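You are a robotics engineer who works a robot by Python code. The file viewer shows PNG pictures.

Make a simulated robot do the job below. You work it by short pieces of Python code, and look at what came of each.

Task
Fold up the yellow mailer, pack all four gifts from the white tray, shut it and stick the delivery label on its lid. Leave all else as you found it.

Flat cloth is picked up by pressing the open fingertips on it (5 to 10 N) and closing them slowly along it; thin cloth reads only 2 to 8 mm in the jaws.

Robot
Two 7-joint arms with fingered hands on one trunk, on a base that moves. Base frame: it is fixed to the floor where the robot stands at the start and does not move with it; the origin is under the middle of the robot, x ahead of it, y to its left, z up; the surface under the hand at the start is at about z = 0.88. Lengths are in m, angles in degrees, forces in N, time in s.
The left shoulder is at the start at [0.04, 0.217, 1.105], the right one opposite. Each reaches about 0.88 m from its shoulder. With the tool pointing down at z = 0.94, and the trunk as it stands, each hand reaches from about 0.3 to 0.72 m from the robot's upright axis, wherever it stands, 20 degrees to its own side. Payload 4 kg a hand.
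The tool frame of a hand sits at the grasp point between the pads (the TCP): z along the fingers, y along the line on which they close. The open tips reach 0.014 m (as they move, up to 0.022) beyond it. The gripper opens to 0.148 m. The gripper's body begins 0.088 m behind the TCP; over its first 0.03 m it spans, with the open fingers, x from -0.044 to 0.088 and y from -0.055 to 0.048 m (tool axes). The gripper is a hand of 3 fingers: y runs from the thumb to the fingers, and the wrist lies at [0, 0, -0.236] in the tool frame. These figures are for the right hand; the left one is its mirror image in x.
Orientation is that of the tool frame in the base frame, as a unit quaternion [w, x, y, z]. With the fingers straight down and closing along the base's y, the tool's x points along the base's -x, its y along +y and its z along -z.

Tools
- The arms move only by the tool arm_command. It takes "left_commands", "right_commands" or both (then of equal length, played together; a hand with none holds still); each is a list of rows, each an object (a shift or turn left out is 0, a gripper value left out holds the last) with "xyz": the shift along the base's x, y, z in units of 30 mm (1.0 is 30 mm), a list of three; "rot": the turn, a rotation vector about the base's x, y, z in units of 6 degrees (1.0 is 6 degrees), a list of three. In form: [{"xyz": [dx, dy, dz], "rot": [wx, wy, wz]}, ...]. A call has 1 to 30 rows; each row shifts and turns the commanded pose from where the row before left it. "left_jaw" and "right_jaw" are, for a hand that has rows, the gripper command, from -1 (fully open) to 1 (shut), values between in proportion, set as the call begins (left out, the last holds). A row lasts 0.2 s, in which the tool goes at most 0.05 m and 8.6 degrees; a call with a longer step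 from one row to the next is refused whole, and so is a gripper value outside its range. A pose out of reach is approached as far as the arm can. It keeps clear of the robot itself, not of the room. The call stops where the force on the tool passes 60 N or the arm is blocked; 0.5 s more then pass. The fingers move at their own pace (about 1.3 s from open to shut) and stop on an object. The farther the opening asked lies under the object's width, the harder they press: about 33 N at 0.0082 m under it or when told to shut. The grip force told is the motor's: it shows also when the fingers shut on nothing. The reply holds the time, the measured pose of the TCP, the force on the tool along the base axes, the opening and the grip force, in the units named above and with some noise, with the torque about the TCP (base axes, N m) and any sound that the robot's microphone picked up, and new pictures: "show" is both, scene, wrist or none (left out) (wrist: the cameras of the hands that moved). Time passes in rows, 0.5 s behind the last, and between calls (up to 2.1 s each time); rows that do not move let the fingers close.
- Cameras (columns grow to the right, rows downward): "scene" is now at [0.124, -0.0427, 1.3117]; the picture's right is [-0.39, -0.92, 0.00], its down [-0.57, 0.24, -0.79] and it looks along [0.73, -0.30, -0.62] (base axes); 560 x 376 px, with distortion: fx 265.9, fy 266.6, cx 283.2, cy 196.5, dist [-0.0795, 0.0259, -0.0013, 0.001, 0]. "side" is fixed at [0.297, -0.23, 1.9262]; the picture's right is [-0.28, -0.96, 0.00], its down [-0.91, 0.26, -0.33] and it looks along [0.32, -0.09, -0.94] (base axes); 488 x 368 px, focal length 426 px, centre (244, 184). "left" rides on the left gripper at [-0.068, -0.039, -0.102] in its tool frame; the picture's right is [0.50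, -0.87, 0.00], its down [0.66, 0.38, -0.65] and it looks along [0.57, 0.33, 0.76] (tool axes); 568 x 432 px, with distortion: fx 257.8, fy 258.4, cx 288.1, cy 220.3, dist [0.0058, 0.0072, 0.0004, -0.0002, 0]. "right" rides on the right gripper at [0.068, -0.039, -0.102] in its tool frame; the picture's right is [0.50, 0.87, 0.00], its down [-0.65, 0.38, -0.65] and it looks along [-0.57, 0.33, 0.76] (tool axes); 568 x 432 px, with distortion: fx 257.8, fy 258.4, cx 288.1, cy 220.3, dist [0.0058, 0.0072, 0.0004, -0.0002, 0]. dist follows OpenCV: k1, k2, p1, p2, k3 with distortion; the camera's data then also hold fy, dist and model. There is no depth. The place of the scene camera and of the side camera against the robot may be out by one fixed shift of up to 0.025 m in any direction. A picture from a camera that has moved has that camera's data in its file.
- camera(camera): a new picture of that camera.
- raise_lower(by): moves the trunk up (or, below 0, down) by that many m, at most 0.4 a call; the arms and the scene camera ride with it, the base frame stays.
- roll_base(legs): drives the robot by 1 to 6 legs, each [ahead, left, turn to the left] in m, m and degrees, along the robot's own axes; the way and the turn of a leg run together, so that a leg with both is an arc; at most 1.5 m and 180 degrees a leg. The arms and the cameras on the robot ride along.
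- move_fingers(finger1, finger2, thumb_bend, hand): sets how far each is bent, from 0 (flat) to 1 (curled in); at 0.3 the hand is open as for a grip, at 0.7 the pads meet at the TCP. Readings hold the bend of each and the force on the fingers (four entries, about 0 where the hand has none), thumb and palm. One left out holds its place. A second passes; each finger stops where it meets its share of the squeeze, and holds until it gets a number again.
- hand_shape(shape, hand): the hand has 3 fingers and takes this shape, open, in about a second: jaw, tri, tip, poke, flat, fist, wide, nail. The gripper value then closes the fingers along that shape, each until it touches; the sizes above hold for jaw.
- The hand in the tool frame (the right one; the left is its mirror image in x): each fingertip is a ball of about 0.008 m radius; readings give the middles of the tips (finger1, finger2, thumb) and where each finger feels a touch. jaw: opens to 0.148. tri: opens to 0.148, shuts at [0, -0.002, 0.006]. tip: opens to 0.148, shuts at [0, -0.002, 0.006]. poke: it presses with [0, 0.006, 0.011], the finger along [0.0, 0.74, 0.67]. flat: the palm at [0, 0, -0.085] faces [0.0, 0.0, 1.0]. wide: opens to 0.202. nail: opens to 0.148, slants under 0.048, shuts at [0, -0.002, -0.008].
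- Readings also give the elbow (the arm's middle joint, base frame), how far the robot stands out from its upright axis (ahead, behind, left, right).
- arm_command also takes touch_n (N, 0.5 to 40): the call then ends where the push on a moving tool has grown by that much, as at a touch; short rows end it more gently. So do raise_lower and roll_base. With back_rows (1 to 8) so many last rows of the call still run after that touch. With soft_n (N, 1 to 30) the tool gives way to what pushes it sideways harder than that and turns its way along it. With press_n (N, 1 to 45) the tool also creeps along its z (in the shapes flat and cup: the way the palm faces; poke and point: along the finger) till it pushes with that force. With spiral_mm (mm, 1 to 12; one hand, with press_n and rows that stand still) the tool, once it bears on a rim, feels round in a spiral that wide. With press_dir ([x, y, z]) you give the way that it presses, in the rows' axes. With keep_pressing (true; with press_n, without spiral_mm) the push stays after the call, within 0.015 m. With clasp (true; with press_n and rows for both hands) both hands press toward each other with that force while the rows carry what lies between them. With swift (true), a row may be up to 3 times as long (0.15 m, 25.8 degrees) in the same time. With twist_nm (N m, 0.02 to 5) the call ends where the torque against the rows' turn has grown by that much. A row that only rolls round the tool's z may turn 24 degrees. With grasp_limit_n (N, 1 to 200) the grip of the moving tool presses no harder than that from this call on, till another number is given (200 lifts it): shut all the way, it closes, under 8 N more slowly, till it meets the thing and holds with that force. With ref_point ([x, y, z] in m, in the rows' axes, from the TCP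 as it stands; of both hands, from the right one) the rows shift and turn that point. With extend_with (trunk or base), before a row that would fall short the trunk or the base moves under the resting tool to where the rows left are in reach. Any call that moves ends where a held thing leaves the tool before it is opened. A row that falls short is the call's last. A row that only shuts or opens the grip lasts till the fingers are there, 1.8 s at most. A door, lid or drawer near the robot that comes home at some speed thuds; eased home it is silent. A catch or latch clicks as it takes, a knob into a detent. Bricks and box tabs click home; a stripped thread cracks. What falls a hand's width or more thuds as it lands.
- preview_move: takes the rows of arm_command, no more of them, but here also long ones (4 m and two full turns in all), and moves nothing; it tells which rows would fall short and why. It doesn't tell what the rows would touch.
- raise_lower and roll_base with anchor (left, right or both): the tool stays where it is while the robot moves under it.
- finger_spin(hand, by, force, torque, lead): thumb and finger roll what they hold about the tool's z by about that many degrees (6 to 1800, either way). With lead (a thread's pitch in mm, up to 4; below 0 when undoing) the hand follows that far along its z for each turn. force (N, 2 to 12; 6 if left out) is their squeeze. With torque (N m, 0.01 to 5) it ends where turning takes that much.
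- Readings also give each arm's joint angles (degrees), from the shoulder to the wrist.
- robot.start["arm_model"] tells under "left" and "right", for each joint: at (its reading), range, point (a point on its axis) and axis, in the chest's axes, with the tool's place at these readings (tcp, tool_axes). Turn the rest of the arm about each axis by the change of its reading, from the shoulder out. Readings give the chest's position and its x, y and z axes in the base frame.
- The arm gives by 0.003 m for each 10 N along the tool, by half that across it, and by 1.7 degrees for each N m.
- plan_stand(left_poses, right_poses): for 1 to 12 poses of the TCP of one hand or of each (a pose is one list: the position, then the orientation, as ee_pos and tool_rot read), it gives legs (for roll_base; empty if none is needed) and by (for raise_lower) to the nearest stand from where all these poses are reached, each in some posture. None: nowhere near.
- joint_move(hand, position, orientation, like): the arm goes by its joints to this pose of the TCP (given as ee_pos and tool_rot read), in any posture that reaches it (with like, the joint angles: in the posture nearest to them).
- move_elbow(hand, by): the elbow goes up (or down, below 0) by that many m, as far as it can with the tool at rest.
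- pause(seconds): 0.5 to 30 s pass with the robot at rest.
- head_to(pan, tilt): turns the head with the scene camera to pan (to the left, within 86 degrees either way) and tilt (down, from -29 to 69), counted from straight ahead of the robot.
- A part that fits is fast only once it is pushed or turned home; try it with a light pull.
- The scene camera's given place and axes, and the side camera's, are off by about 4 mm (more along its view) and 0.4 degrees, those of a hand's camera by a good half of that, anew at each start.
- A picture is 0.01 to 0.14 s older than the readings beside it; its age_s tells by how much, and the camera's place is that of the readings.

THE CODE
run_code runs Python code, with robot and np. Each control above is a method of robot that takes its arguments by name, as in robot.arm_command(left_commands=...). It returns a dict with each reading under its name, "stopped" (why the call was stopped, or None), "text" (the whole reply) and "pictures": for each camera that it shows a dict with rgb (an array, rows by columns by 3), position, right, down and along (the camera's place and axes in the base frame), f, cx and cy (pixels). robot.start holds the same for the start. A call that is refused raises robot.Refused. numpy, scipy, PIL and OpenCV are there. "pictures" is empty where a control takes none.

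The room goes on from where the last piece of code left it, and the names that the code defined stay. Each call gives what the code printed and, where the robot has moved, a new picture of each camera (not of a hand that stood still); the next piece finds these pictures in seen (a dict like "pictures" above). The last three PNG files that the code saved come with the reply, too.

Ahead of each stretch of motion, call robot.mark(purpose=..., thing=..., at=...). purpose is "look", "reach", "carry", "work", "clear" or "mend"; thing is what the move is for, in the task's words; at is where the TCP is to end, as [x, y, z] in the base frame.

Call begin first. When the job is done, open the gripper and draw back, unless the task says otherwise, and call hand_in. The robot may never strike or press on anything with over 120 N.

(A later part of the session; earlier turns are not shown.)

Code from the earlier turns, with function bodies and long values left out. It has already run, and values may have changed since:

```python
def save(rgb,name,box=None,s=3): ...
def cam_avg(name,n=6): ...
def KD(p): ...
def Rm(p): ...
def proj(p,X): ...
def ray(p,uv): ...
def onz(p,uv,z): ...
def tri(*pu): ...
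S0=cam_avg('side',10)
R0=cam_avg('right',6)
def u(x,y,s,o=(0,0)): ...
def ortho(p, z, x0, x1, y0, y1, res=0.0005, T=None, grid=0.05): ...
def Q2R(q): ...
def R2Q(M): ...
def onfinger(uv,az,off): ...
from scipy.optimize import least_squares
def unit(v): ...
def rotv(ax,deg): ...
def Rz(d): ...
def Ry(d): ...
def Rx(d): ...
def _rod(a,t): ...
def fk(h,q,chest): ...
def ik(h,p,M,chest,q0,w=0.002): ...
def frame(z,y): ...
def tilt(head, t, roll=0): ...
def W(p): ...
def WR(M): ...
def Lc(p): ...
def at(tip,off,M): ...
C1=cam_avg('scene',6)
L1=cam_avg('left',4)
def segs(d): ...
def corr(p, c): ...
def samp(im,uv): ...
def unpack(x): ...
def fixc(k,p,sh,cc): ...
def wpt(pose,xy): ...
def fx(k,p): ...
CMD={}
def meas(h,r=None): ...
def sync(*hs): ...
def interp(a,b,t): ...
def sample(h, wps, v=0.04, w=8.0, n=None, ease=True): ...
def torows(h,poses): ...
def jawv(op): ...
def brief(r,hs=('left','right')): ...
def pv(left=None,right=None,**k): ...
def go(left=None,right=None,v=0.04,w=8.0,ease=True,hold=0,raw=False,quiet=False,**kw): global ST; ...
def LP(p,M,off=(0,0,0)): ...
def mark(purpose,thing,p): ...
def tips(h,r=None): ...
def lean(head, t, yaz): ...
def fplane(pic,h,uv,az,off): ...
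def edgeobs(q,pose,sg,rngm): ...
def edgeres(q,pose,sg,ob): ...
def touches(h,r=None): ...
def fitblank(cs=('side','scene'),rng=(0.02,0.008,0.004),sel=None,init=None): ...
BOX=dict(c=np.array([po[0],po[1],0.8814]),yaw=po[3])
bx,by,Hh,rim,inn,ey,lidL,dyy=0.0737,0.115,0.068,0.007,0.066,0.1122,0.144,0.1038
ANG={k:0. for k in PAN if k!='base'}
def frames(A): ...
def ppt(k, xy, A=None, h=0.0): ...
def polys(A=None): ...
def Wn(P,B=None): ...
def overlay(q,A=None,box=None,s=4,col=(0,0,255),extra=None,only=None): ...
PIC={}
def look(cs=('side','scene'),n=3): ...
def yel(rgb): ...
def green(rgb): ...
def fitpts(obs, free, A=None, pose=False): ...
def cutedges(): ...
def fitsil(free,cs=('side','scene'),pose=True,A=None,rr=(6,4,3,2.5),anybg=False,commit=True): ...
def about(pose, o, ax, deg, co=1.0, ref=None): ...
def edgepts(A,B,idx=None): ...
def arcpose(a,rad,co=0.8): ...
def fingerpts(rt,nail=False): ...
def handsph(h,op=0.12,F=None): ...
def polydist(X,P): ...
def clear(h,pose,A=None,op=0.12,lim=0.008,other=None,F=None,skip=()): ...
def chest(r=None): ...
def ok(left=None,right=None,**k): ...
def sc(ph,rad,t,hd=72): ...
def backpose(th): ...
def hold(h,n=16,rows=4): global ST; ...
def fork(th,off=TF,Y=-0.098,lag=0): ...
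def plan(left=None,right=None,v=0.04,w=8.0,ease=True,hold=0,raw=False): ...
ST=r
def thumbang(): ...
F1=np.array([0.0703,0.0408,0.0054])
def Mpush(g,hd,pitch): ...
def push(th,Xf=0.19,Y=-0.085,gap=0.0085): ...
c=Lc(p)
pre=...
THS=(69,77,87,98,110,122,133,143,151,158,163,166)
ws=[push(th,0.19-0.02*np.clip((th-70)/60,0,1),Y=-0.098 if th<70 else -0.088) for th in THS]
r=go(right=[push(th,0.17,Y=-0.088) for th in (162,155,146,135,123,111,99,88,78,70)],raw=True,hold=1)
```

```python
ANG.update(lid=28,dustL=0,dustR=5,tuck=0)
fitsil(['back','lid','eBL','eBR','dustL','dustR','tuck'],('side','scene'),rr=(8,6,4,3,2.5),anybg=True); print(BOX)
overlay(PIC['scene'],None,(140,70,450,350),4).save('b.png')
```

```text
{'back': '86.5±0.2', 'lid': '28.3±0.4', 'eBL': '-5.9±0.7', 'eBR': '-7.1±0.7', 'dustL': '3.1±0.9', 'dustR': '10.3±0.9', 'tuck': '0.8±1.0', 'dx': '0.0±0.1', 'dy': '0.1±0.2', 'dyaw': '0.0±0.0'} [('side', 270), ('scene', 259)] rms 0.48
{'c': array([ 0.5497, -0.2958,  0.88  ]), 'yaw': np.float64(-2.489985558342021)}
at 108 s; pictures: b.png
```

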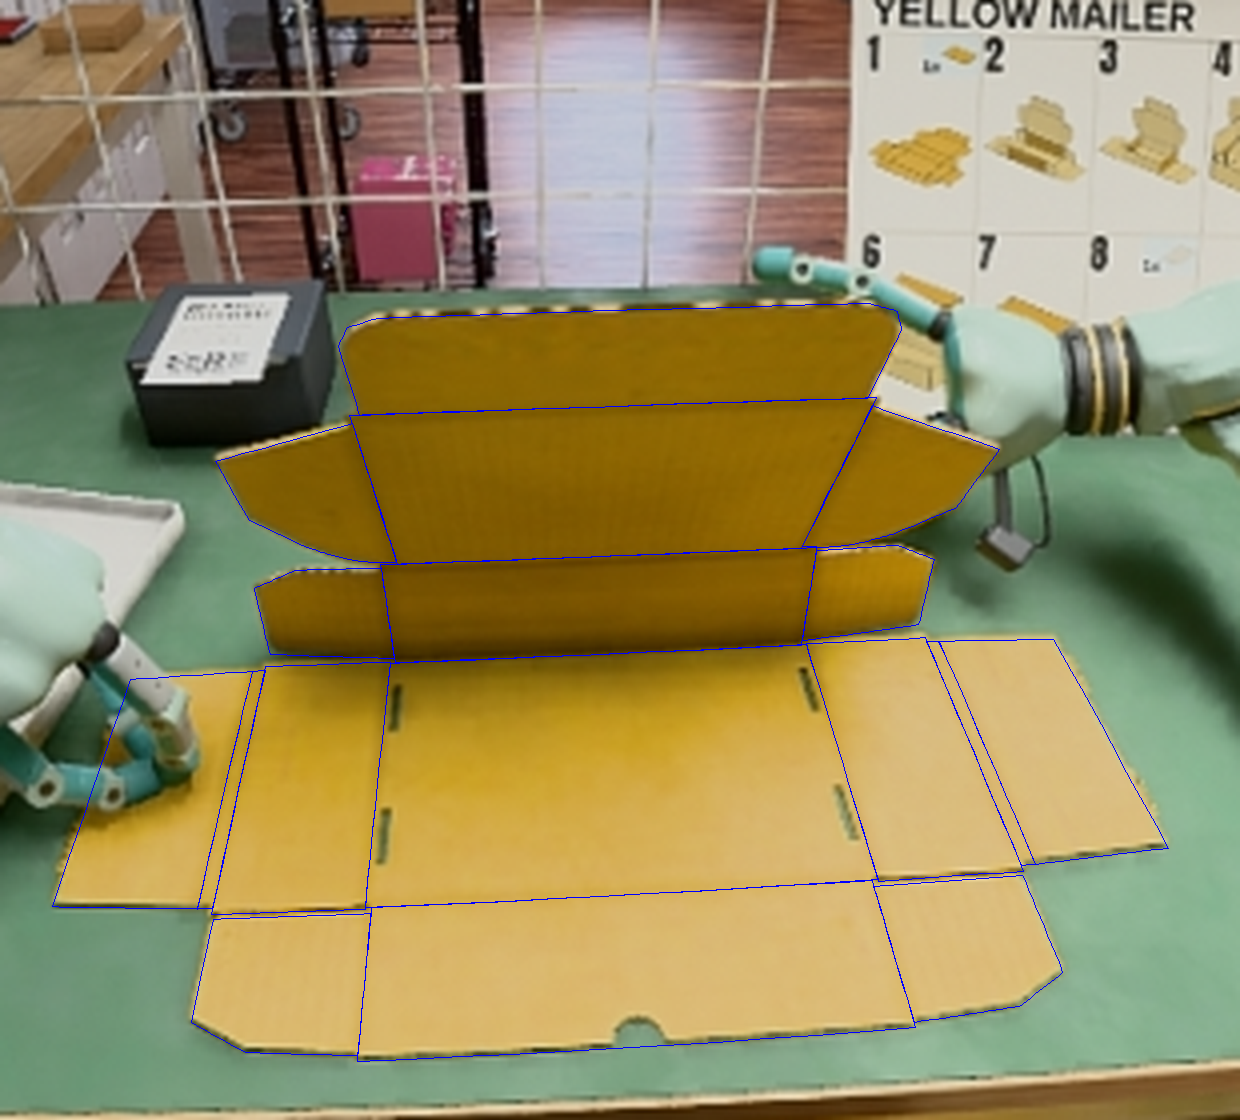

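```python
sync('right')
OP=0.07; TF=np.array([0,-0.043,0.006])
def fk2(th,la,lag,gap=0.0083,Y=-0.098,pitch=16,hd=90):
    b=ppt('lid',(0.178,Y),dict(ANG,back=th,lid=la),-gap); return LP(b,Mpush(th+la-lag,hd,pitch),TF)
pre=[LP([0.15,-0.19,0.11],Mpush(48,84,16)),LP([0.09,-0.205,0.125],Mpush(72,88,16)),fk2(86.5,28,27,0.015,-0.185),fk2(86.5,28,27,0.015)]
for i,P in enumerate(sample('right',pre,0.03)): print(i,clear('right',P,None,max(OP,0.148-(i+1)*0.023),0.008),end='; ')
seq=[(87,28,35,0.011),(88,26,42,0.009),(89,22,47,0.0083),(90,15,47,0.0083),(91,8,47,0.0083),(92,1,47,0.0083),(92,-6,47,0.0083),(92,-12,47,0.0083),(92,-17,47,0.0083),(92,-20,47,0.0083)]
ws=[fk2(*a) for a in seq]
print()
for a,P in zip(seq,ws): print(a,clear('right',P,dict(ANG,back=a[0],lid=a[1],dustR=3),OP,0.004))
pv(right=sample('right',pre,0.03)+ws,raw=True)
```

```text
0 {}; 1 {}; 2 {}; 3 {}; 4 {}; 5 {}; 6 {}; 7 {}; 8 {'f2T-dustR': 6}; 9 {'f2d-dustR': 5, 'f2T-dustR': 7}; 10 {'f2m-dustR': 1, 'f2d-dustR': 7}; 11 {'f2p-dustR': -2, 'f2m-dustR': 3, 'thT-dustR': 8}; 12 {'thd-lid': 7, 'thT-lid': 7, 'f2p-dustR': -3, 'f2m-dustR': 5, 'thd-dustR': 8, 'thT-dustR': 8}; 
(87, 28, 35, 0.011) {'thd-lid': 3, 'thT-lid': 3, 'f2p-dustR': 0, 'thd-dustR': 3, 'thT-dustR': 4}
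(88, 26, 42, 0.009) {'f2m-lid': 2, 'f2d-lid': 4, 'thd-lid': 1, 'thT-lid': 1, 'f2p-dustR': -5, 'f2m-dustR': -3, 'f2d-dustR': 4, 'thd-dustR': 1, 'thT-dustR': 2}
(89, 22, 47, 0.0083) {'f2m-lid': -4, 'f2d-lid': -2, 'f2T-lid': 2, 'thd-lid': 0, 'thT-lid': 0, 'f2p-dustR': -8, 'f2m-dustR': -8, 'f2d-dustR': 0, 'thd-dustR': 1, 'thT-dustR': 2}
(90, 15, 47, 0.0083) {'f2m-lid': -3, 'f2d-lid': -1, 'f2T-lid': 2, 'thd-lid': 0, 'thT-lid': 0, 'f2p-dustR': -7, 'f2m-dustR': -7, 'f2d-dustR': 1, 'thd-dustR': 0, 'thT-dustR': 2}
(91, 8, 47, 0.0083) {'f2m-lid': -2, 'f2d-lid': -1, 'f2T-lid': 2, 'thd-lid': 0, 'thT-lid': 0, 'f2p-dustR': -5, 'f2m-dustR': -5, 'f2d-dustR': 2, 'thd-dustR': 0, 'thT-dustR': 2}
(92, 1, 47, 0.0083) {'f2m-lid': -2, 'f2d-lid': 0, 'f2T-lid': 2, 'thd-lid': 0, 'thT-lid': 0, 'f2p-dustR': -4, 'f2m-dustR': -4, 'f2d-dustR': 2, 'thm-dustR': 4, 'thd-dustR': 0, 'thT-dustR': 2}
(92, -6, 47, 0.0083) {'f2m-lid': -1, 'f2d-lid': 0, 'f2T-lid': 1, 'thd-lid': 0, 'thT-lid': 0, 'f2p-dustR': -2, 'f2m-dustR': -3, 'f2d-dustR': 3, 'thp-dustR': 2, 'thm-dustR': 3, 'thd-dustR': 0, 'thT-dustR': 2}
(92, -12, 47, 0.0083) {'f2m-lid': -1, 'f2d-lid': 0, 'f2T-lid': 1, 'thd-lid': 0, 'thT-lid': 0, 'f2p-dustR': -1, 'f2m-dustR': -2, 'f2d-dustR': 3, 'thp-dustR': 1, 'thm-dustR': 2, 'thd-dustR': 0, 'thT-dustR': 2}
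(92, -17, 47, 0.0083) {'f2m-lid': -1, 'f2d-lid': 0, 'f2T-lid': 0, 'thd-lid': 0, 'thT-lid': 0, 'f2p-dustR': 0, 'f2m-dustR': -1, 'f2d-dustR': 3, 'thp-dustR': -1, 'thm-dustR': 1, 'thd-dustR': 0, 'thT-dustR': 2}
(92, -20, 47, 0.0083) {'f2m-lid': -1, 'f2d-lid': 0, 'f2T-lid': 0, 'thd-lid': 0, 'thT-lid': 0, 'f2p-dustR': 0, 'f2m-dustR': -1, 'f2d-dustR': 3, 'thp-dustR': -2, 'thm-dustR': 1, 'thd-dustR': 0, 'thT-dustR': 2}
preview 23 rows: every row is in reach
right fingertips at the last pose, as now bent (base frame): [[0.536, -0.381, 1.024], [0.665, -0.369, 1.084], [0.653, -0.408, 0.948]]
at 108 s; pictures: scene, side
```

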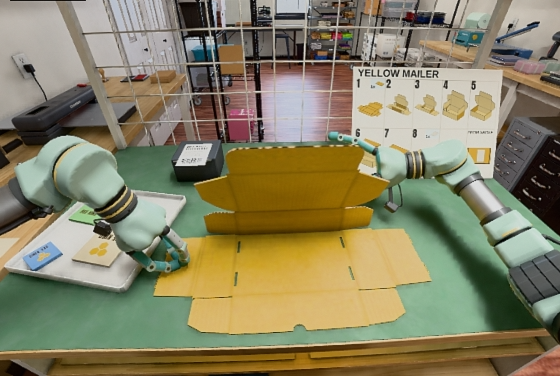

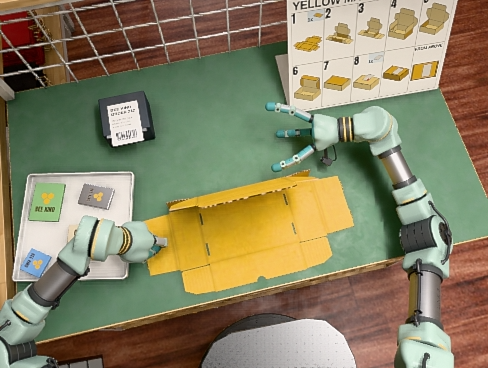

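```python
def fk2(th,la,lag,gap=0.0083,Y=-0.098,out=3,inp=12):
    b=ppt('lid',(0.178,Y),dict(ANG,back=th,lid=la),-gap); a=np.radians(th+la); g=np.radians(th+la-lag)
    ul=np.array([np.cos(a),0,np.sin(a)]); n=np.array([-np.sin(a),0,np.cos(a)])
    z=np.array([0,1,0])-np.tan(np.radians(inp))*ul-np.tan(np.radians(out))*n
    return LP(b,frame(z,[-np.sin(g),0,np.cos(g)]),TF)
pre=[LP([0.15,-0.19,0.11],Mpush(48,84,16)),LP([0.085,-0.205,0.125],Mpush(74,86,14)),fk2(86.5,28,22,0.014,-0.185,5),fk2(86.5,28,22,0.014,out=5)]
for i,P in enumerate(sample('right',pre,0.03)): print(i,clear('right',P,None,max(OP,0.148-(i+1)*0.023),0.006),end='; ')
ws=[fk2(*a) for a in seq]; print()
for a,P in list(zip(seq,ws))[::2]: print(a,clear('right',P,dict(ANG,back=a[0],lid=a[1],dustR=3),OP,0.002))
ok(right=sample('right',pre,0.03)+ws,raw=True)
mark('mend','yellow mailer lid (bend it back)',pre[-1][0])
robot.hand_shape(shape='jaw',hand='right')
r=go(right=pre,v=0.03,right_jaw=jawv(OP),quiet=True); sync('right'); print(r['right_finger forces'],r['right_fingertips'])
mark('mend','yellow mailer lid (bend it back)',ws[-3][0])
r=go(right=ws[:-2],raw=True,hold=1); print(touches('right'))
look(('side','scene')); ANG.update(back=92,lid=-10)
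fitsil(['back','lid','dustR'],('side','scene'),rr=(10,8,6,4,3,2.5),anybg=True)
overlay(PIC['side'],None,(130,120,400,335),4).save('a.png')
```

```text
0 {}; 1 {}; 2 {}; 3 {}; 4 {}; 5 {}; 6 {}; 7 {}; 8 {'f2T-dustR': 4}; 9 {}; 10 {}; 11 {}; 12 {'thd-lid': 6, 'thT-lid': 6, 'thd-dustR': 6}; 
(87, 28, 35, 0.011) {}
(89, 22, 47, 0.0083) {'f2m-lid': -1, 'f2d-lid': -1, 'f2T-lid': 0, 'thd-lid': 0, 'thT-lid': 0, 'f2p-dustR': -2, 'f2m-dustR': -3, 'f2d-dustR': 0, 'thp-dustR': 2, 'thm-dustR': 2, 'thd-dustR': 0, 'thT-dustR': 2}
(91, 8, 47, 0.0083) {'f2m-lid': -1, 'f2d-lid': -1, 'f2T-lid': 0, 'thd-lid': 0, 'thT-lid': 0, 'f2p-dustR': -2, 'f2m-dustR': -3, 'f2d-dustR': 0, 'thp-dustR': 2, 'thm-dustR': 2, 'thd-dustR': 0, 'thT-dustR': 2}
(92, -6, 47, 0.0083) {'f2m-lid': -1, 'f2d-lid': -1, 'f2T-lid': 0, 'thd-lid': 0, 'thT-lid': 0, 'f2p-dustR': -2, 'f2m-dustR': -3, 'f2d-dustR': 0, 'thp-dustR': 2, 'thm-dustR': 2, 'thd-dustR': 0, 'thT-dustR': 2}
(92, -17, 47, 0.0083) {'f2m-lid': -1, 'f2d-lid': -1, 'f2T-lid': 0, 'thd-lid': 0, 'thT-lid': 0, 'f2p-dustR': -2, 'f2m-dustR': -3, 'f2d-dustR': 0, 'thp-dustR': 2, 'thm-dustR': 2, 'thd-dustR': 0, 'thT-dustR': 2}
preview 24 rows: every row is in reach
right fingertips at the last pose, as now bent (base frame): [[0.536, -0.385, 1.026], [0.665, -0.376, 1.085], [0.653, -0.406, 0.947]]
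[0.0, 0.0, 0.1, 0.0, 0.0, 0.0] [[0.0374, 0.0214, 0.0059], [-0.0368, 0.0213, 0.0065], [0.0001, -0.0427, 0.0063]]
t 114.7 stopped: None
  left L [-0.0001  0.2261  0.0165] err [ 0.9 -0.8 11.3] 0.0deg F [-0.1, -0.7, 31.6] ff [0.1, 0.0, 0.0, 0.0, 0.0, 0.0] op 0.0002 q [75, 57, -66, 114, -117, 102, 46]
  right L [ 0.0631 -0.0965  0.1392] err [ 1.  -0.7 -0.5] 0.6deg F [1.9, -0.3, -0.4] ff [0.0, 2.3, 0.1, 0.1, 4.9, 0.1] op 0.0709 q [60, 40, -42, 86, -74, 83, 62]
  > left_still pressing with: 30
  > right_touch: [-, [-0.0581, 0.0249, -0.0303], [0.0047, -0.0403, 0.0049]]
  > right joints allow a turn about the tool's z of: [110.0, -230.0]
[(1, [0.0968, -0.1153, 0.1977], [-0.0202, 0.0024, -0.0363]), (2, [0.0818, -0.0998, 0.103], [0.0042, 0.0036, -0.0005])]
{'back': '87.5±0.5', 'lid': '-9.4±0.6', 'dustR': '4.6±1.0', 'dx': '-1.7±0.1', 'dy': '0.7±0.2', 'dyaw': '-0.4±0.0'} [('side', 243), ('scene', 247)] rms 0.60
at 115 s; pictures: scene, right, side, a.png
```

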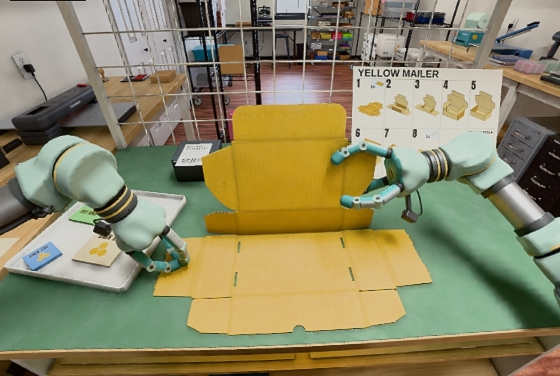

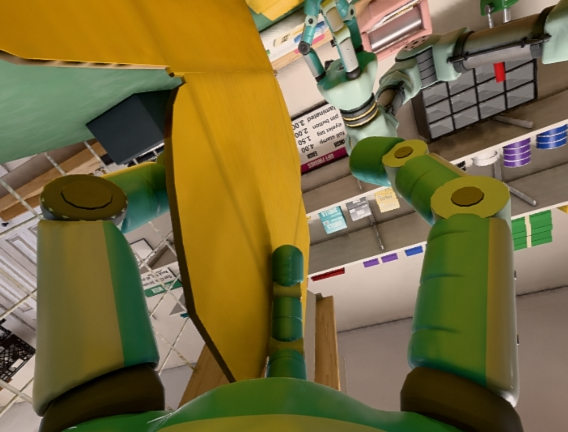

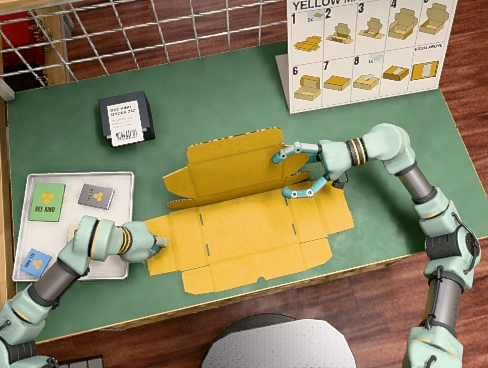

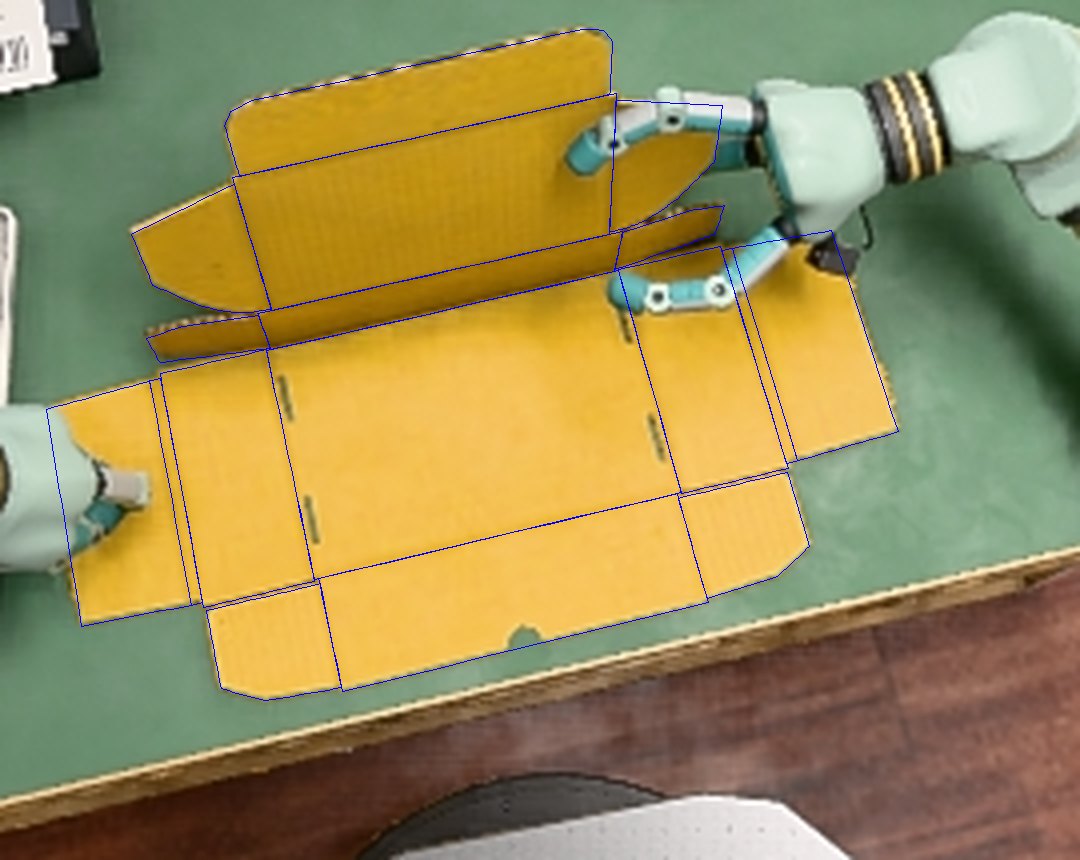

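```python
ws=[fk2(93,-17,47),fk2(93,-21,47),fk2(93,-23.5,47)]
mark('mend','yellow mailer lid (bend it back)',ws[-1][0])
r=go(right=ws,raw=True,hold=3,quiet=True); print(r['right_finger forces'])
look(('side','scene')); ANG.update(lid=-20); fitsil(['back','lid'],('side','scene'),rr=(6,4,3,2.5),anybg=True)
ws=[fk2(91,-16,46),fk2(88,-8,42,0.009),fk2(84,-1,34,0.012),fk2(81,3,25,0.017),fk2(80,3,18,0.021)]
mark('clear','yellow mailer lid',ws[-1][0])
r=go(right=ws,raw=True,hold=1); print(touches('right'))
look(('side','scene')); ANG.update(back=79,lid=5)
fitsil(['back','lid','dustR'],('side','scene'),rr=(10,8,6,4,3,2.5),anybg=True)
overlay(PIC['side'],None,(130,120,400,335),4).save('a.png')
```

```text
[0.0, 2.8, 0.1, 0.0, 5.4, 0.0]
{'back': '88.4±0.4', 'lid': '-20.9±0.6', 'dx': '-1.9±0.1', 'dy': '0.3±0.2', 'dyaw': '-0.4±0.0'} [('side', 264), ('scene', 244)] rms 0.59
t 118.2 stopped: None
  left L [0.0001 0.2254 0.0165] err [ 0.7 -0.7 11.3] 0.1deg F [0.0, -0.6, 31.5] ff [0.0, 0.0, 0.0, 0.0, 0.0, 0.0] op 0.0002 q [75, 57, -66, 114, -117, 102, 46]
  right L [ 0.0724 -0.1009  0.1188] err [ 0.8 -1.9 -1.4] 0.1deg F [-0.1, -0.3, 0.4] ff [0.1, 0.0, 0.0, 0.1, 0.1, 0.1] op 0.0698 q [56, 39, -40, 85, -77, 83, 29]
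  > left_still pressing with: 30
  > right joints allow a turn about the tool's z of: [200.0, -200.0]
[]
{'back': '77.6±0.5', 'lid': '-2.0±0.7', 'dustR': '6.9±1.0', 'dx': '-0.1±0.1', 'dy': '-0.1±0.2', 'dyaw': '-0.0±0.0'} [('side', 266), ('scene', 246)] rms 0.55
at 118 s; pictures: scene, right, side, a.png
```

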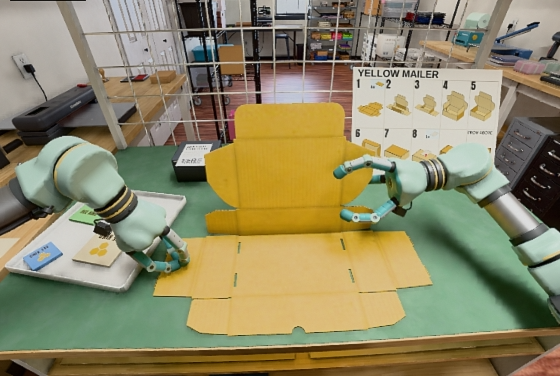

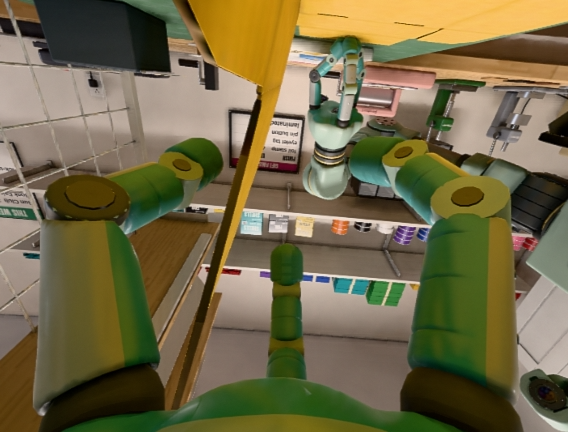

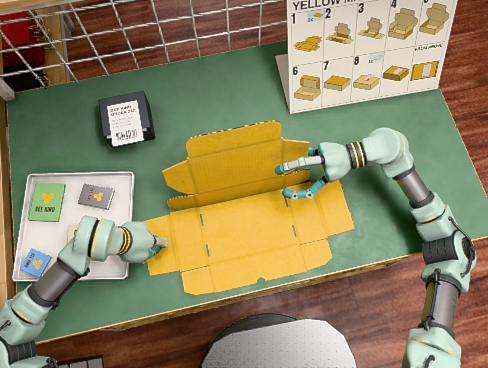

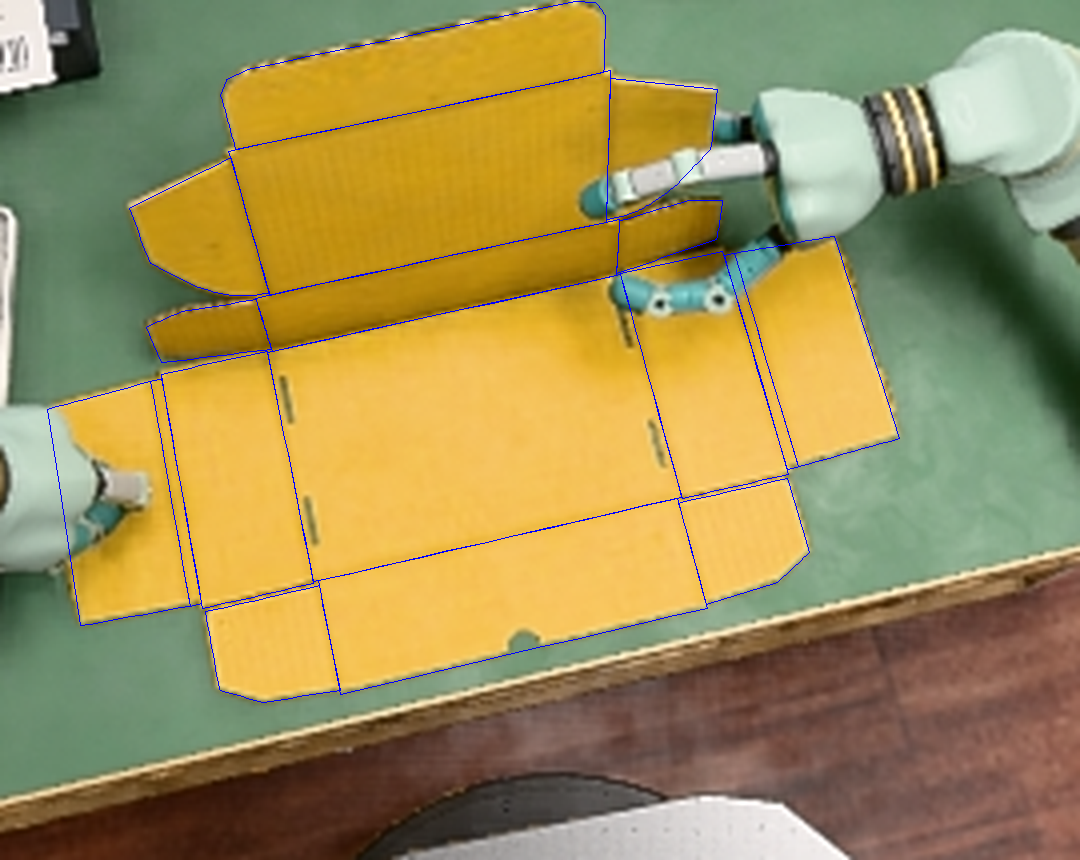

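```python
sync('right')
OPE=0.11; TE=np.array([0,-0.063,0.006])
def earB(ph,r_=0.055,h=0.017,gap=0.0085,s=-1):
    f=np.clip(ph/145,0,1); b=ppt('eBR',(bx+h,s*(ey+r_)),dict(ANG,eBR=ph),-gap)
    return LP(b,Mpush(38+8*f,92-17*f,30+6*f),TE)
c=Lc(CMD['right'][0])
pre=[LP(c+[0.0,-0.07,0.0],Mpush(58,90,16)),LP([0.116,-0.205,0.07],Mpush(45,92,26),TE),earB(-7,0.075,0.024,0.02),earB(-7,0.055,0.02,0.014)]
for i,P in enumerate(sample('right',pre,0.03)): print(i,clear('right',P,None,min(OPE,0.07+(i+1)*0.023),0.006),end='; ')
PH=(-4,8,22,37,52,67,82,97,111,123,133,140)
ws=[earB(ph,0.052+0.005*max(0,ph)/140,0.02-0.005*max(0,ph)/140) for ph in PH]; print()
for ph,P in list(zip(PH,ws))+[(155,earB(155))]: print(ph,clear('right',P,dict(ANG,eBR=ph),OPE,0.012),Lc(P[0]-0.236*P[1][:,2]).round(3))
pv(right=sample('right',pre,0.03)+ws,raw=True)
```

```text
0 {}; 1 {}; 2 {}; 3 {}; 4 {}; 5 {}; 6 {'f2m-dustR': 5}; 7 {'thm-eBR': 1, 'thd-eBR': 1, 'thT-eBR': 5}; 
-4 {'thm-eBR': -3, 'thd-eBR': -4, 'thT-eBR': 0, 'thT-table': 11} [ 0.055 -0.351  0.18 ]
8 {'thm-eBR': 0, 'thd-eBR': -1, 'thT-eBR': 0, 'thT-outR': 11} [ 0.04  -0.351  0.183]
22 {'thm-eBR': 4, 'thd-eBR': 0, 'thT-eBR': 0} [ 0.021 -0.348  0.186]
37 {'thm-eBR': 9, 'thd-eBR': 1, 'thT-eBR': 0} [ 0.001 -0.341  0.189]
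52 {'thd-eBR': 2, 'thT-eBR': 0} [-0.017 -0.33   0.192]
67 {'thd-eBR': 2, 'thT-eBR': 0} [-0.033 -0.316  0.195]
82 {'thd-eBR': 3, 'thT-eBR': 0} [-0.046 -0.3    0.196]
97 {'thd-eBR': 3, 'thT-eBR': 0} [-0.055 -0.282  0.197]
111 {'thd-eBR': 3, 'thT-eBR': 0} [-0.06  -0.265  0.197]
123 {'thd-eBR': 3, 'thT-eBR': 0} [-0.062 -0.25   0.197]
133 {'thd-eBR': 3, 'thT-eBR': 0} [-0.061 -0.239  0.196]
140 {'thd-eBR': 3, 'thT-eBR': 0} [-0.06  -0.231  0.195]
155 {'thd-eBR': 2, 'thT-eBR': 0} [-0.049 -0.222  0.194]
preview 20 rows: every row is in reach
right fingertips at the last pose, as now bent (base frame): [[0.492, -0.333, 0.919], [0.542, -0.311, 0.969], [0.561, -0.358, 0.915]]
at 118 s; pictures: scene, side
```

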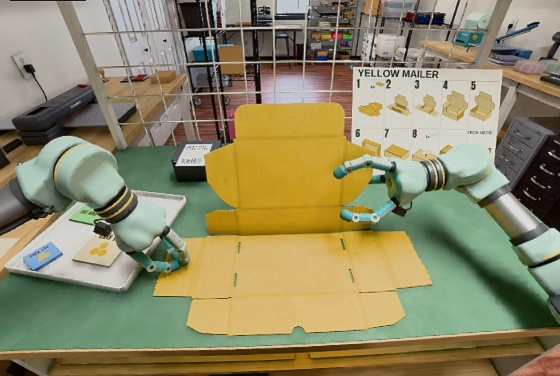

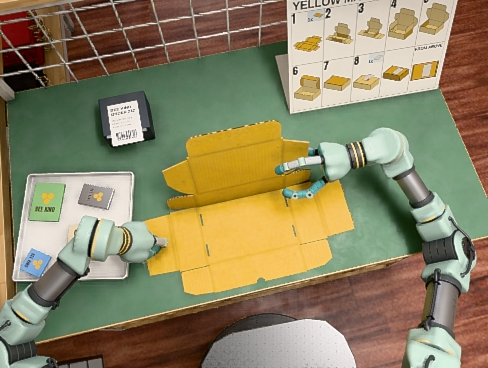

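```python
def earB(ph,r_=0.055,h=0.017,gap=0.0085,s=-1):
    f=np.clip(ph/145,0,1); b=ppt('eBR',(bx+h,s*(ey+r_)),dict(ANG,eBR=ph),-gap)
    return LP(b,Mpush(46,94-19*f,30+6*f),TE)
pre=[LP(c+[0.0,-0.07,0.0],Mpush(58,90,16)),LP([0.116,-0.205,0.07],Mpush(50,92,26),TE),earB(-7,0.075,0.027,0.023),earB(-7,0.054,0.023,0.019)]
ws=[earB(ph,0.052+0.005*max(0,ph)/140,0.02-0.005*max(0,ph)/140) for ph in PH]
ok(right=sample('right',pre,0.03)+ws,raw=True)
mark('reach','yellow mailer rear right ear',pre[-1][0])
r=go(right=pre,v=0.03,right_jaw=jawv(OPE),quiet=True); sync('right'); print(r['right_finger forces'])
mark('work','yellow mailer rear right ear (fold in)',ws[-1][0])
r=go(right=ws,raw=True,hold=1); print(touches('right'))
look(('side','scene','right')); ANG.update(eBR=138)
fitsil(['back','lid'],('side','scene'),rr=(10,8,6,4,3,2.5),anybg=True)
overlay(PIC['side'],None,(200,140,380,275),6).save('a.png'); overlay(PIC['scene'],None,(260,150,440,310),6).save('b.png')
```

```text
preview 20 rows: every row is in reach
right fingertips at the last pose, as now bent (base frame): [[0.492, -0.334, 0.919], [0.541, -0.311, 0.969], [0.561, -0.359, 0.915]]
[0.0, 0.1, 0.0, 0.0, 0.0, 0.0]
t 123.4 stopped: None
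  left L [0.0001 0.2255 0.0165] err [ 0.7 -0.7 11.3] 0.0deg F [-0.6, 0.3, 30.2] ff [0.1, 0.0, 0.1, 0.0, 0.1, 0.0] op 0.0002 q [74, 57, -66, 114, -117, 101, 46]
  right L [-0.0111 -0.0459  0.056 ] err [ 1.3  0.1 -0.7] 0.2deg F [-1.4, -0.1, -0.2] ff [0.1, 0.0, 0.0, 0.0, 0.7, 0.0] op 0.1094 q [56, 45, -49, 121, -112, 72, 90]
  > left_still pressing with: 30
  > right_touch: [-, -, [-0.0049, -0.0672, 0.013]]
  > right joints allow a turn about the tool's z of: [120.0, -270.0]
[(2, [0.0435, -0.069, 0.0216], [-0.004, -0.0047, 0.0074])]
{'back': '76.8±0.4', 'lid': '-3.5±0.6', 'dx': '0.1±0.1', 'dy': '-0.2±0.2', 'dyaw': '0.0±0.0'} [('side', 299), ('scene', 242)] rms 0.63
at 123 s; pictures: scene, right, side, a.png, b.png
```

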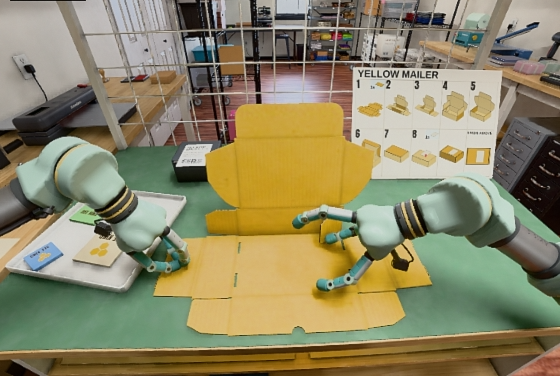

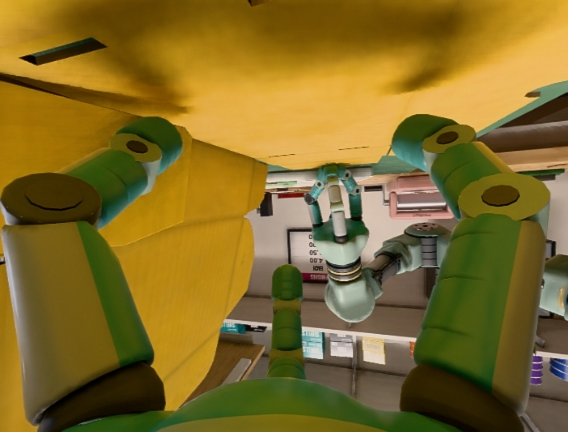

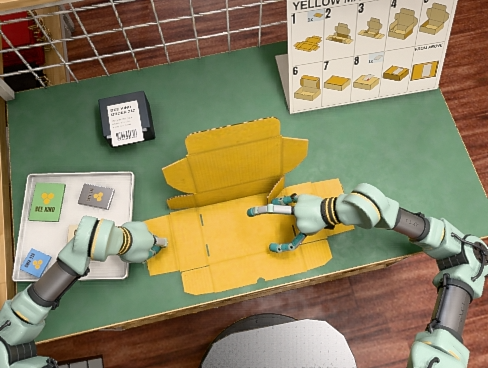

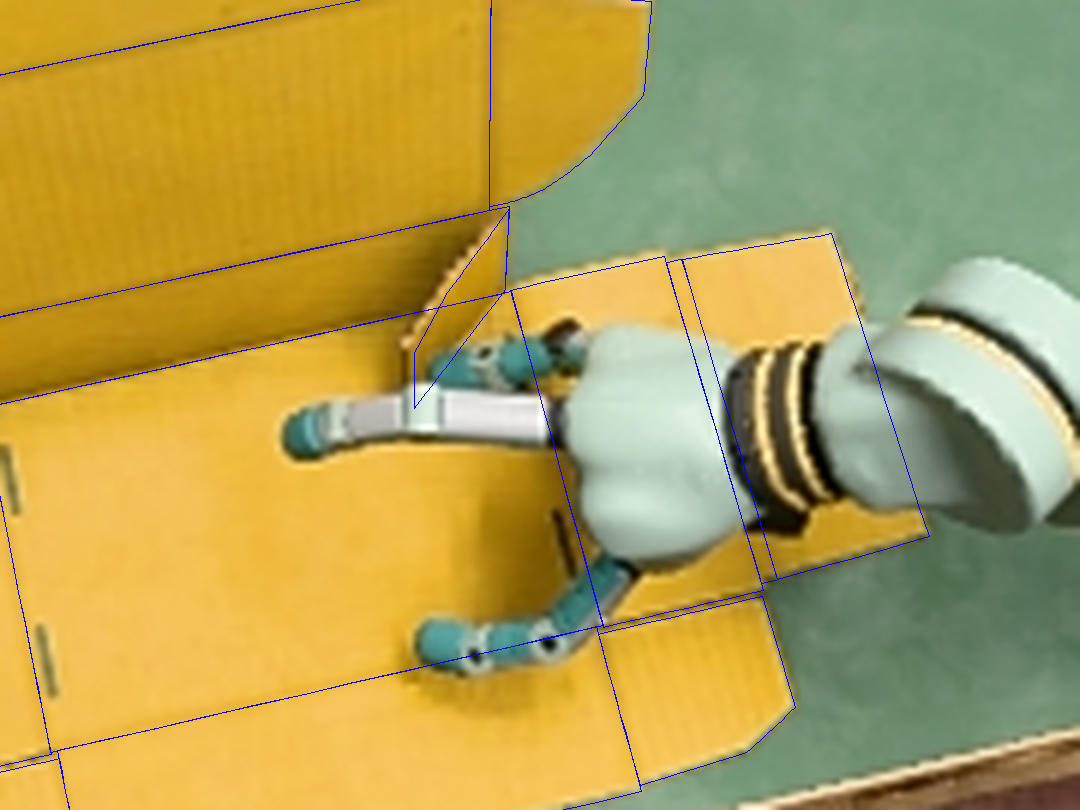

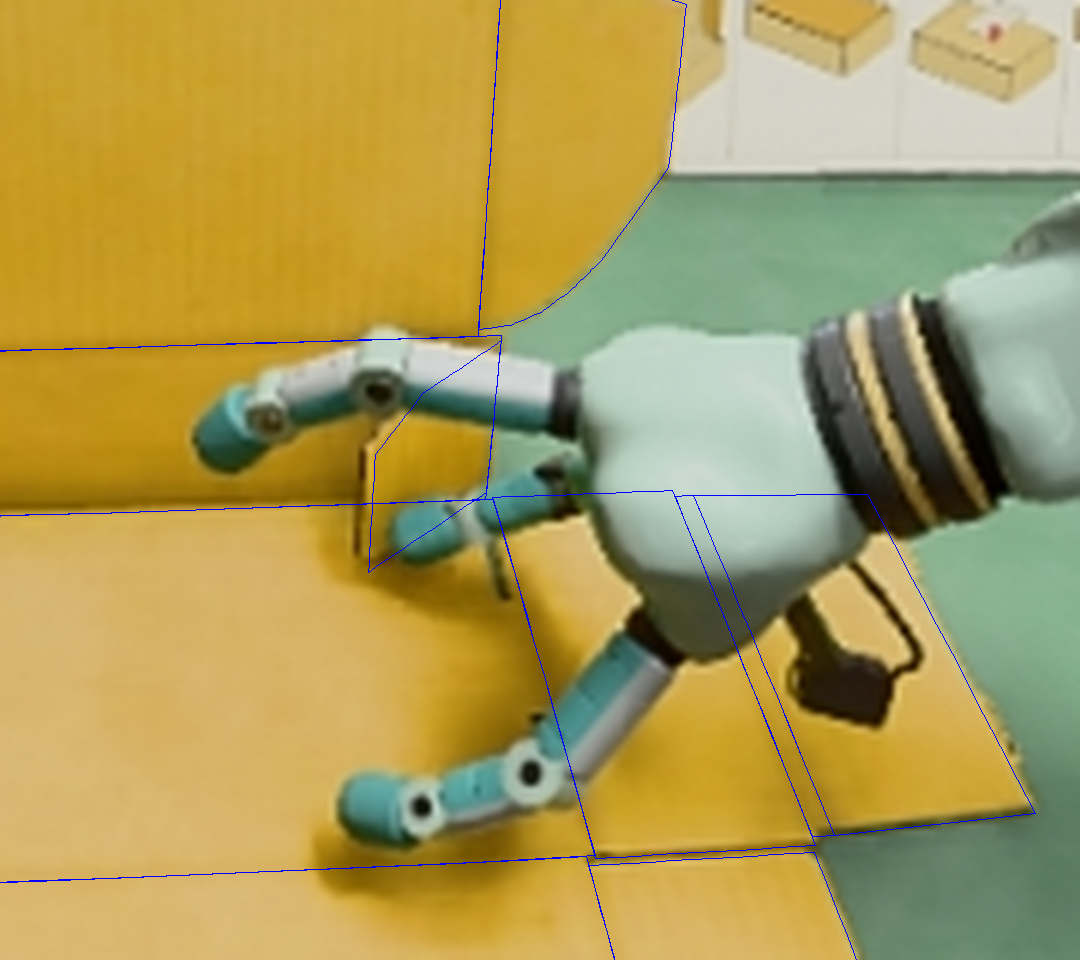

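```python
mark('work','yellow mailer rear right ear (fold in)',earB(158,0.057,0.016)[0])
for ph in ((145,149),(154,158)):
    r=go(right=[earB(a,0.057,0.016) for a in ph],raw=True,quiet=True); print(ph,r['right_finger forces'],r['right_ft_force'],touches('right'))
    if r['right_finger forces'][4]>2.2: break
look(('side','scene')); ANG.update(eBR=ph[-1]+3)
overlay(PIC['side'],None,(200,140,380,275),6).save('a.png')
back=[earB(a,0.057,0.018) for a in (148,132,114,98,84)]+[earB(72,0.057,0.024,0.014),earB(62,0.06,0.035,0.02)]
mark('clear','yellow mailer rear right ear',back[-1][0])
r=go(right=back,raw=True,hold=1); print(touches('right'))
look(('side','scene','right')); ANG.update(eBR=88)
fitsil(['back','lid'],('side','scene'),rr=(6,4,3,2.5),anybg=True)
overlay(PIC['side'],None,(200,140,380,275),6).save('b.png'); overlay(PIC['scene'],None,(260,150,440,310),6).save('c.png')
```

```text
(145, 149) [0.0, 0.0, 0.0, 0.0, 0.7, 0.1] [-1.0, 0.4, 0.7] [(2, [0.0499, -0.0628, 0.0188], [-0.0039, -0.0039, 0.0074])]
(154, 158) [0.1, 0.0, 0.0, 0.0, 0.6, 0.0] [-1.2, 0.0, 0.4] [(2, [0.0571, -0.0575, 0.0185], [-0.0046, -0.0046, 0.0079])]
t 127.1 stopped: None
  left L [0.0002 0.2257 0.0165] err [ 0.8 -0.7 11.3] 0.0deg F [0.0, 0.5, 30.6] ff [0.0, 0.0, 0.0, 0.0, 0.0, 0.0] op 0.0002 q [74, 57, -66, 114, -117, 101, 46]
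  right L [-0.0111 -0.14    0.0795] err [-1.9 -1.2 -1.5] 0.2deg F [-0.1, 0.3, 0.2] ff [0.1, 0.1, 0.1, 0.0, 0.0, 0.0] op 0.1099 q [55, 54, -43, 108, -89, 82, 60]
  > left_still pressing with: 30
  > right joints allow a turn about the tool's z of: [110.0, -230.0]
[]
{'back': '72.5±0.5', 'lid': '-3.1±0.7', 'dx': '-0.0±0.1', 'dy': '0.1±0.2', 'dyaw': '0.0±0.0'} [('side', 245), ('scene', 237)] rms 0.52
at 127 s; pictures: scene, right, side, a.png, b.png, c.png
```

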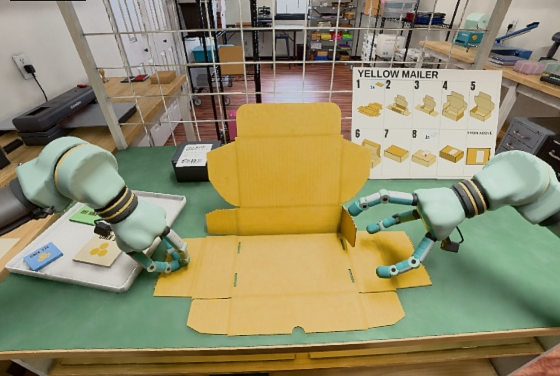

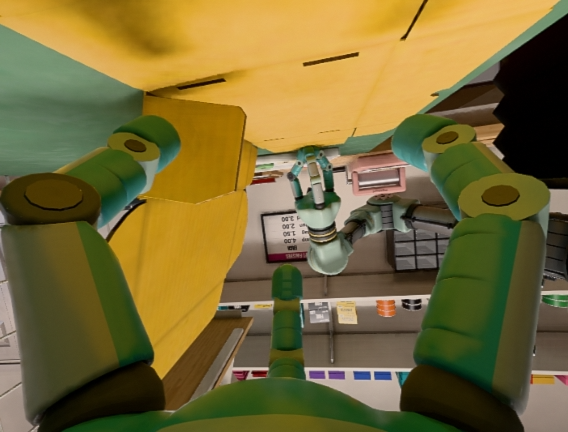

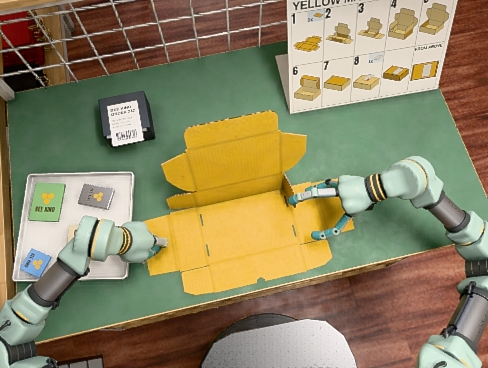

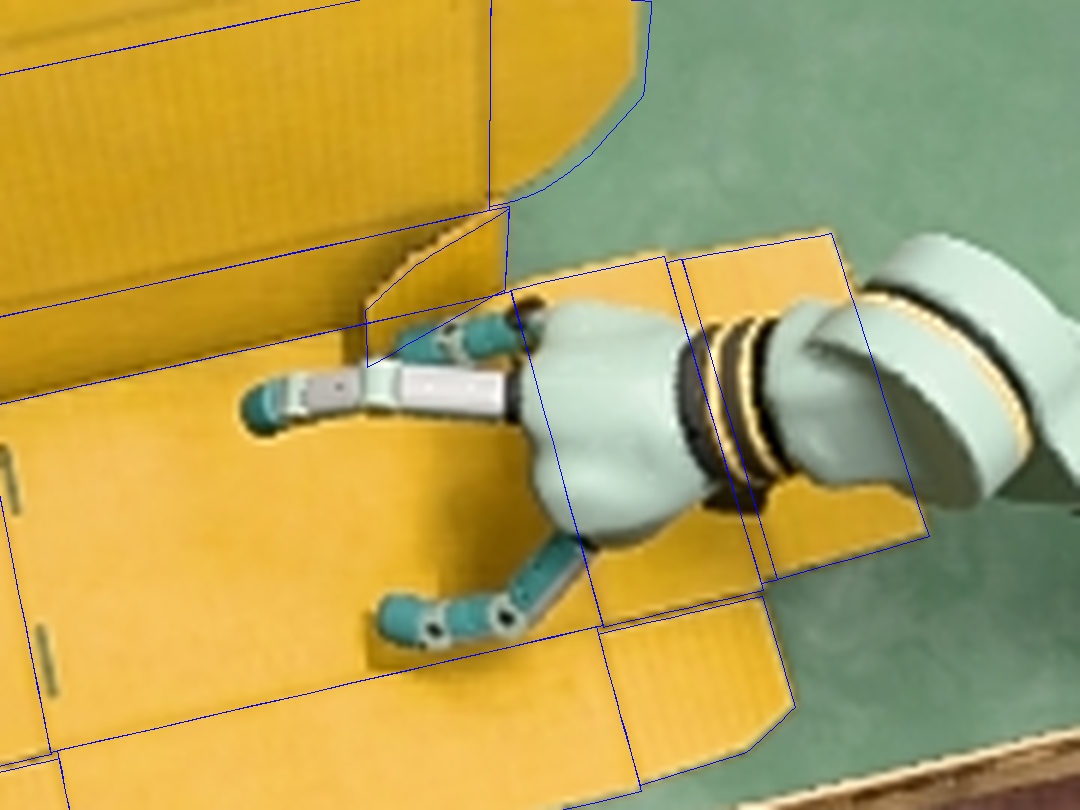

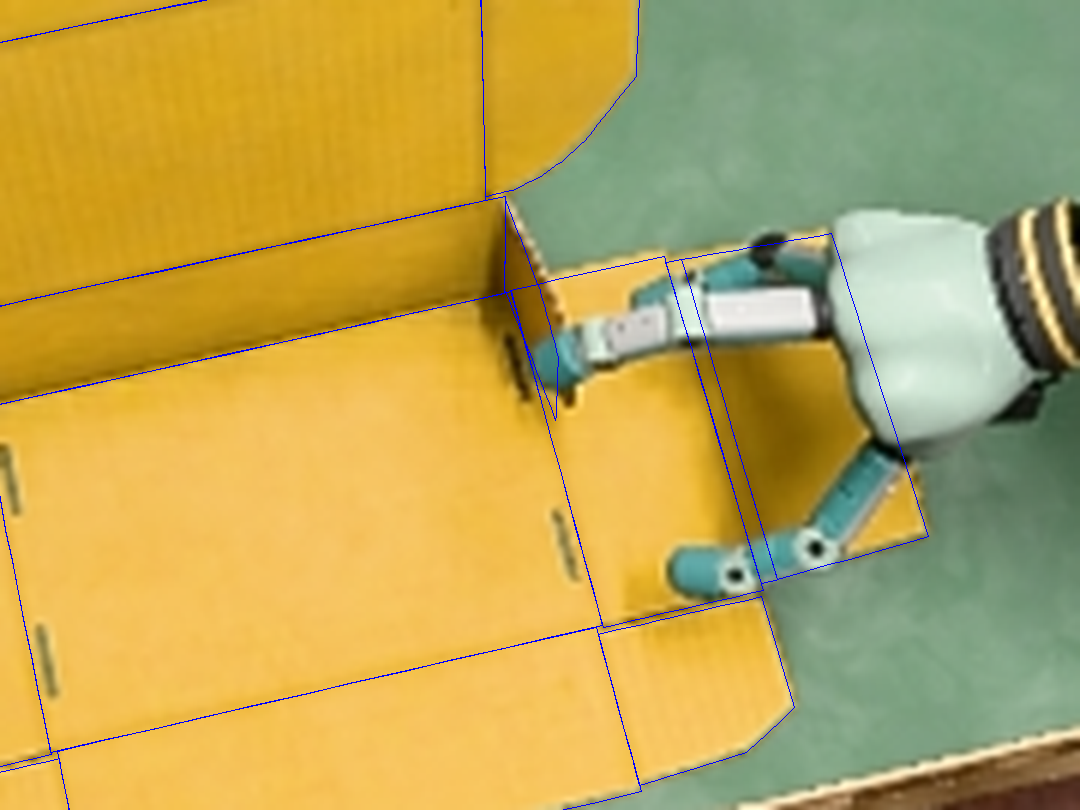

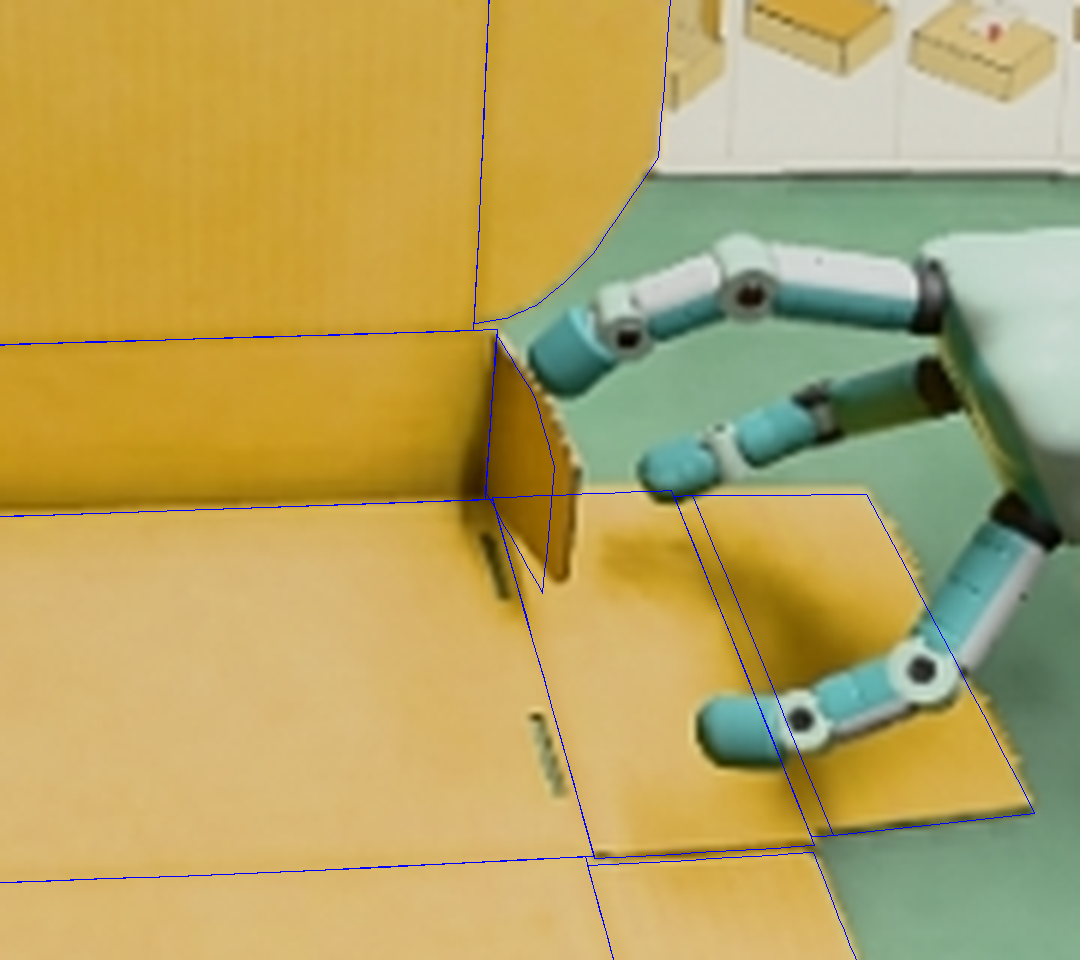

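```python
ANG['eBR']=81
q=PIC['side']; E=[]
for k,q in [('side',fx('side',S0)),('scene',fx('scene',C1)),('scene',PIC['scene']),('right',fx('right',R0)),('left',fx('left',L1))]:
    o=[]
    for y in np.arange(-0.7,0.1,0.02):
        xs=np.arange(0.41,0.34,-0.0005); col=samp(q['rgb'],proj(q,np.c_[xs,0*xs+y,0*xs+0.8815])); g=green(col)
        i=np.where(g[:-12]&~g[1:-11]&~g[6:-6]&(col[8:-4,0]>col[8:-4,2]+25))[0]
        if len(i): o.append((y,xs[i[-1]]))
    o=np.array(o)
    if len(o)>3:
        cf=least_squares(lambda v:v[0]*o[:,0]+v[1]-o[:,1],[0.05,0.4],loss='cauchy',f_scale=0.001).x; print(k,len(o),'edge yaw %.2f'%-np.degrees(np.arctan(cf[0])),'x at y=-0.29: %.4f'%(cf[1]-0.29*cf[0]))
print(BOX,ST['robot x, y, heading'])
```

```text
side 26 edge yaw -3.36 x at y=-0.29: 0.3913
scene 40 edge yaw -3.36 x at y=-0.29: 0.3885
scene 39 edge yaw -3.36 x at y=-0.29: 0.3888
right 26 edge yaw -3.32 x at y=-0.29: 0.3900
left 20 edge yaw -3.44 x at y=-0.29: 0.3901
{'c': array([ 0.5461, -0.295 ,  0.88  ]), 'yaw': np.float64(-3.297911870595223)} [0.0836, -0.2478, -5.7]
at 127 s; pictures: none, as the robot has not moved
```

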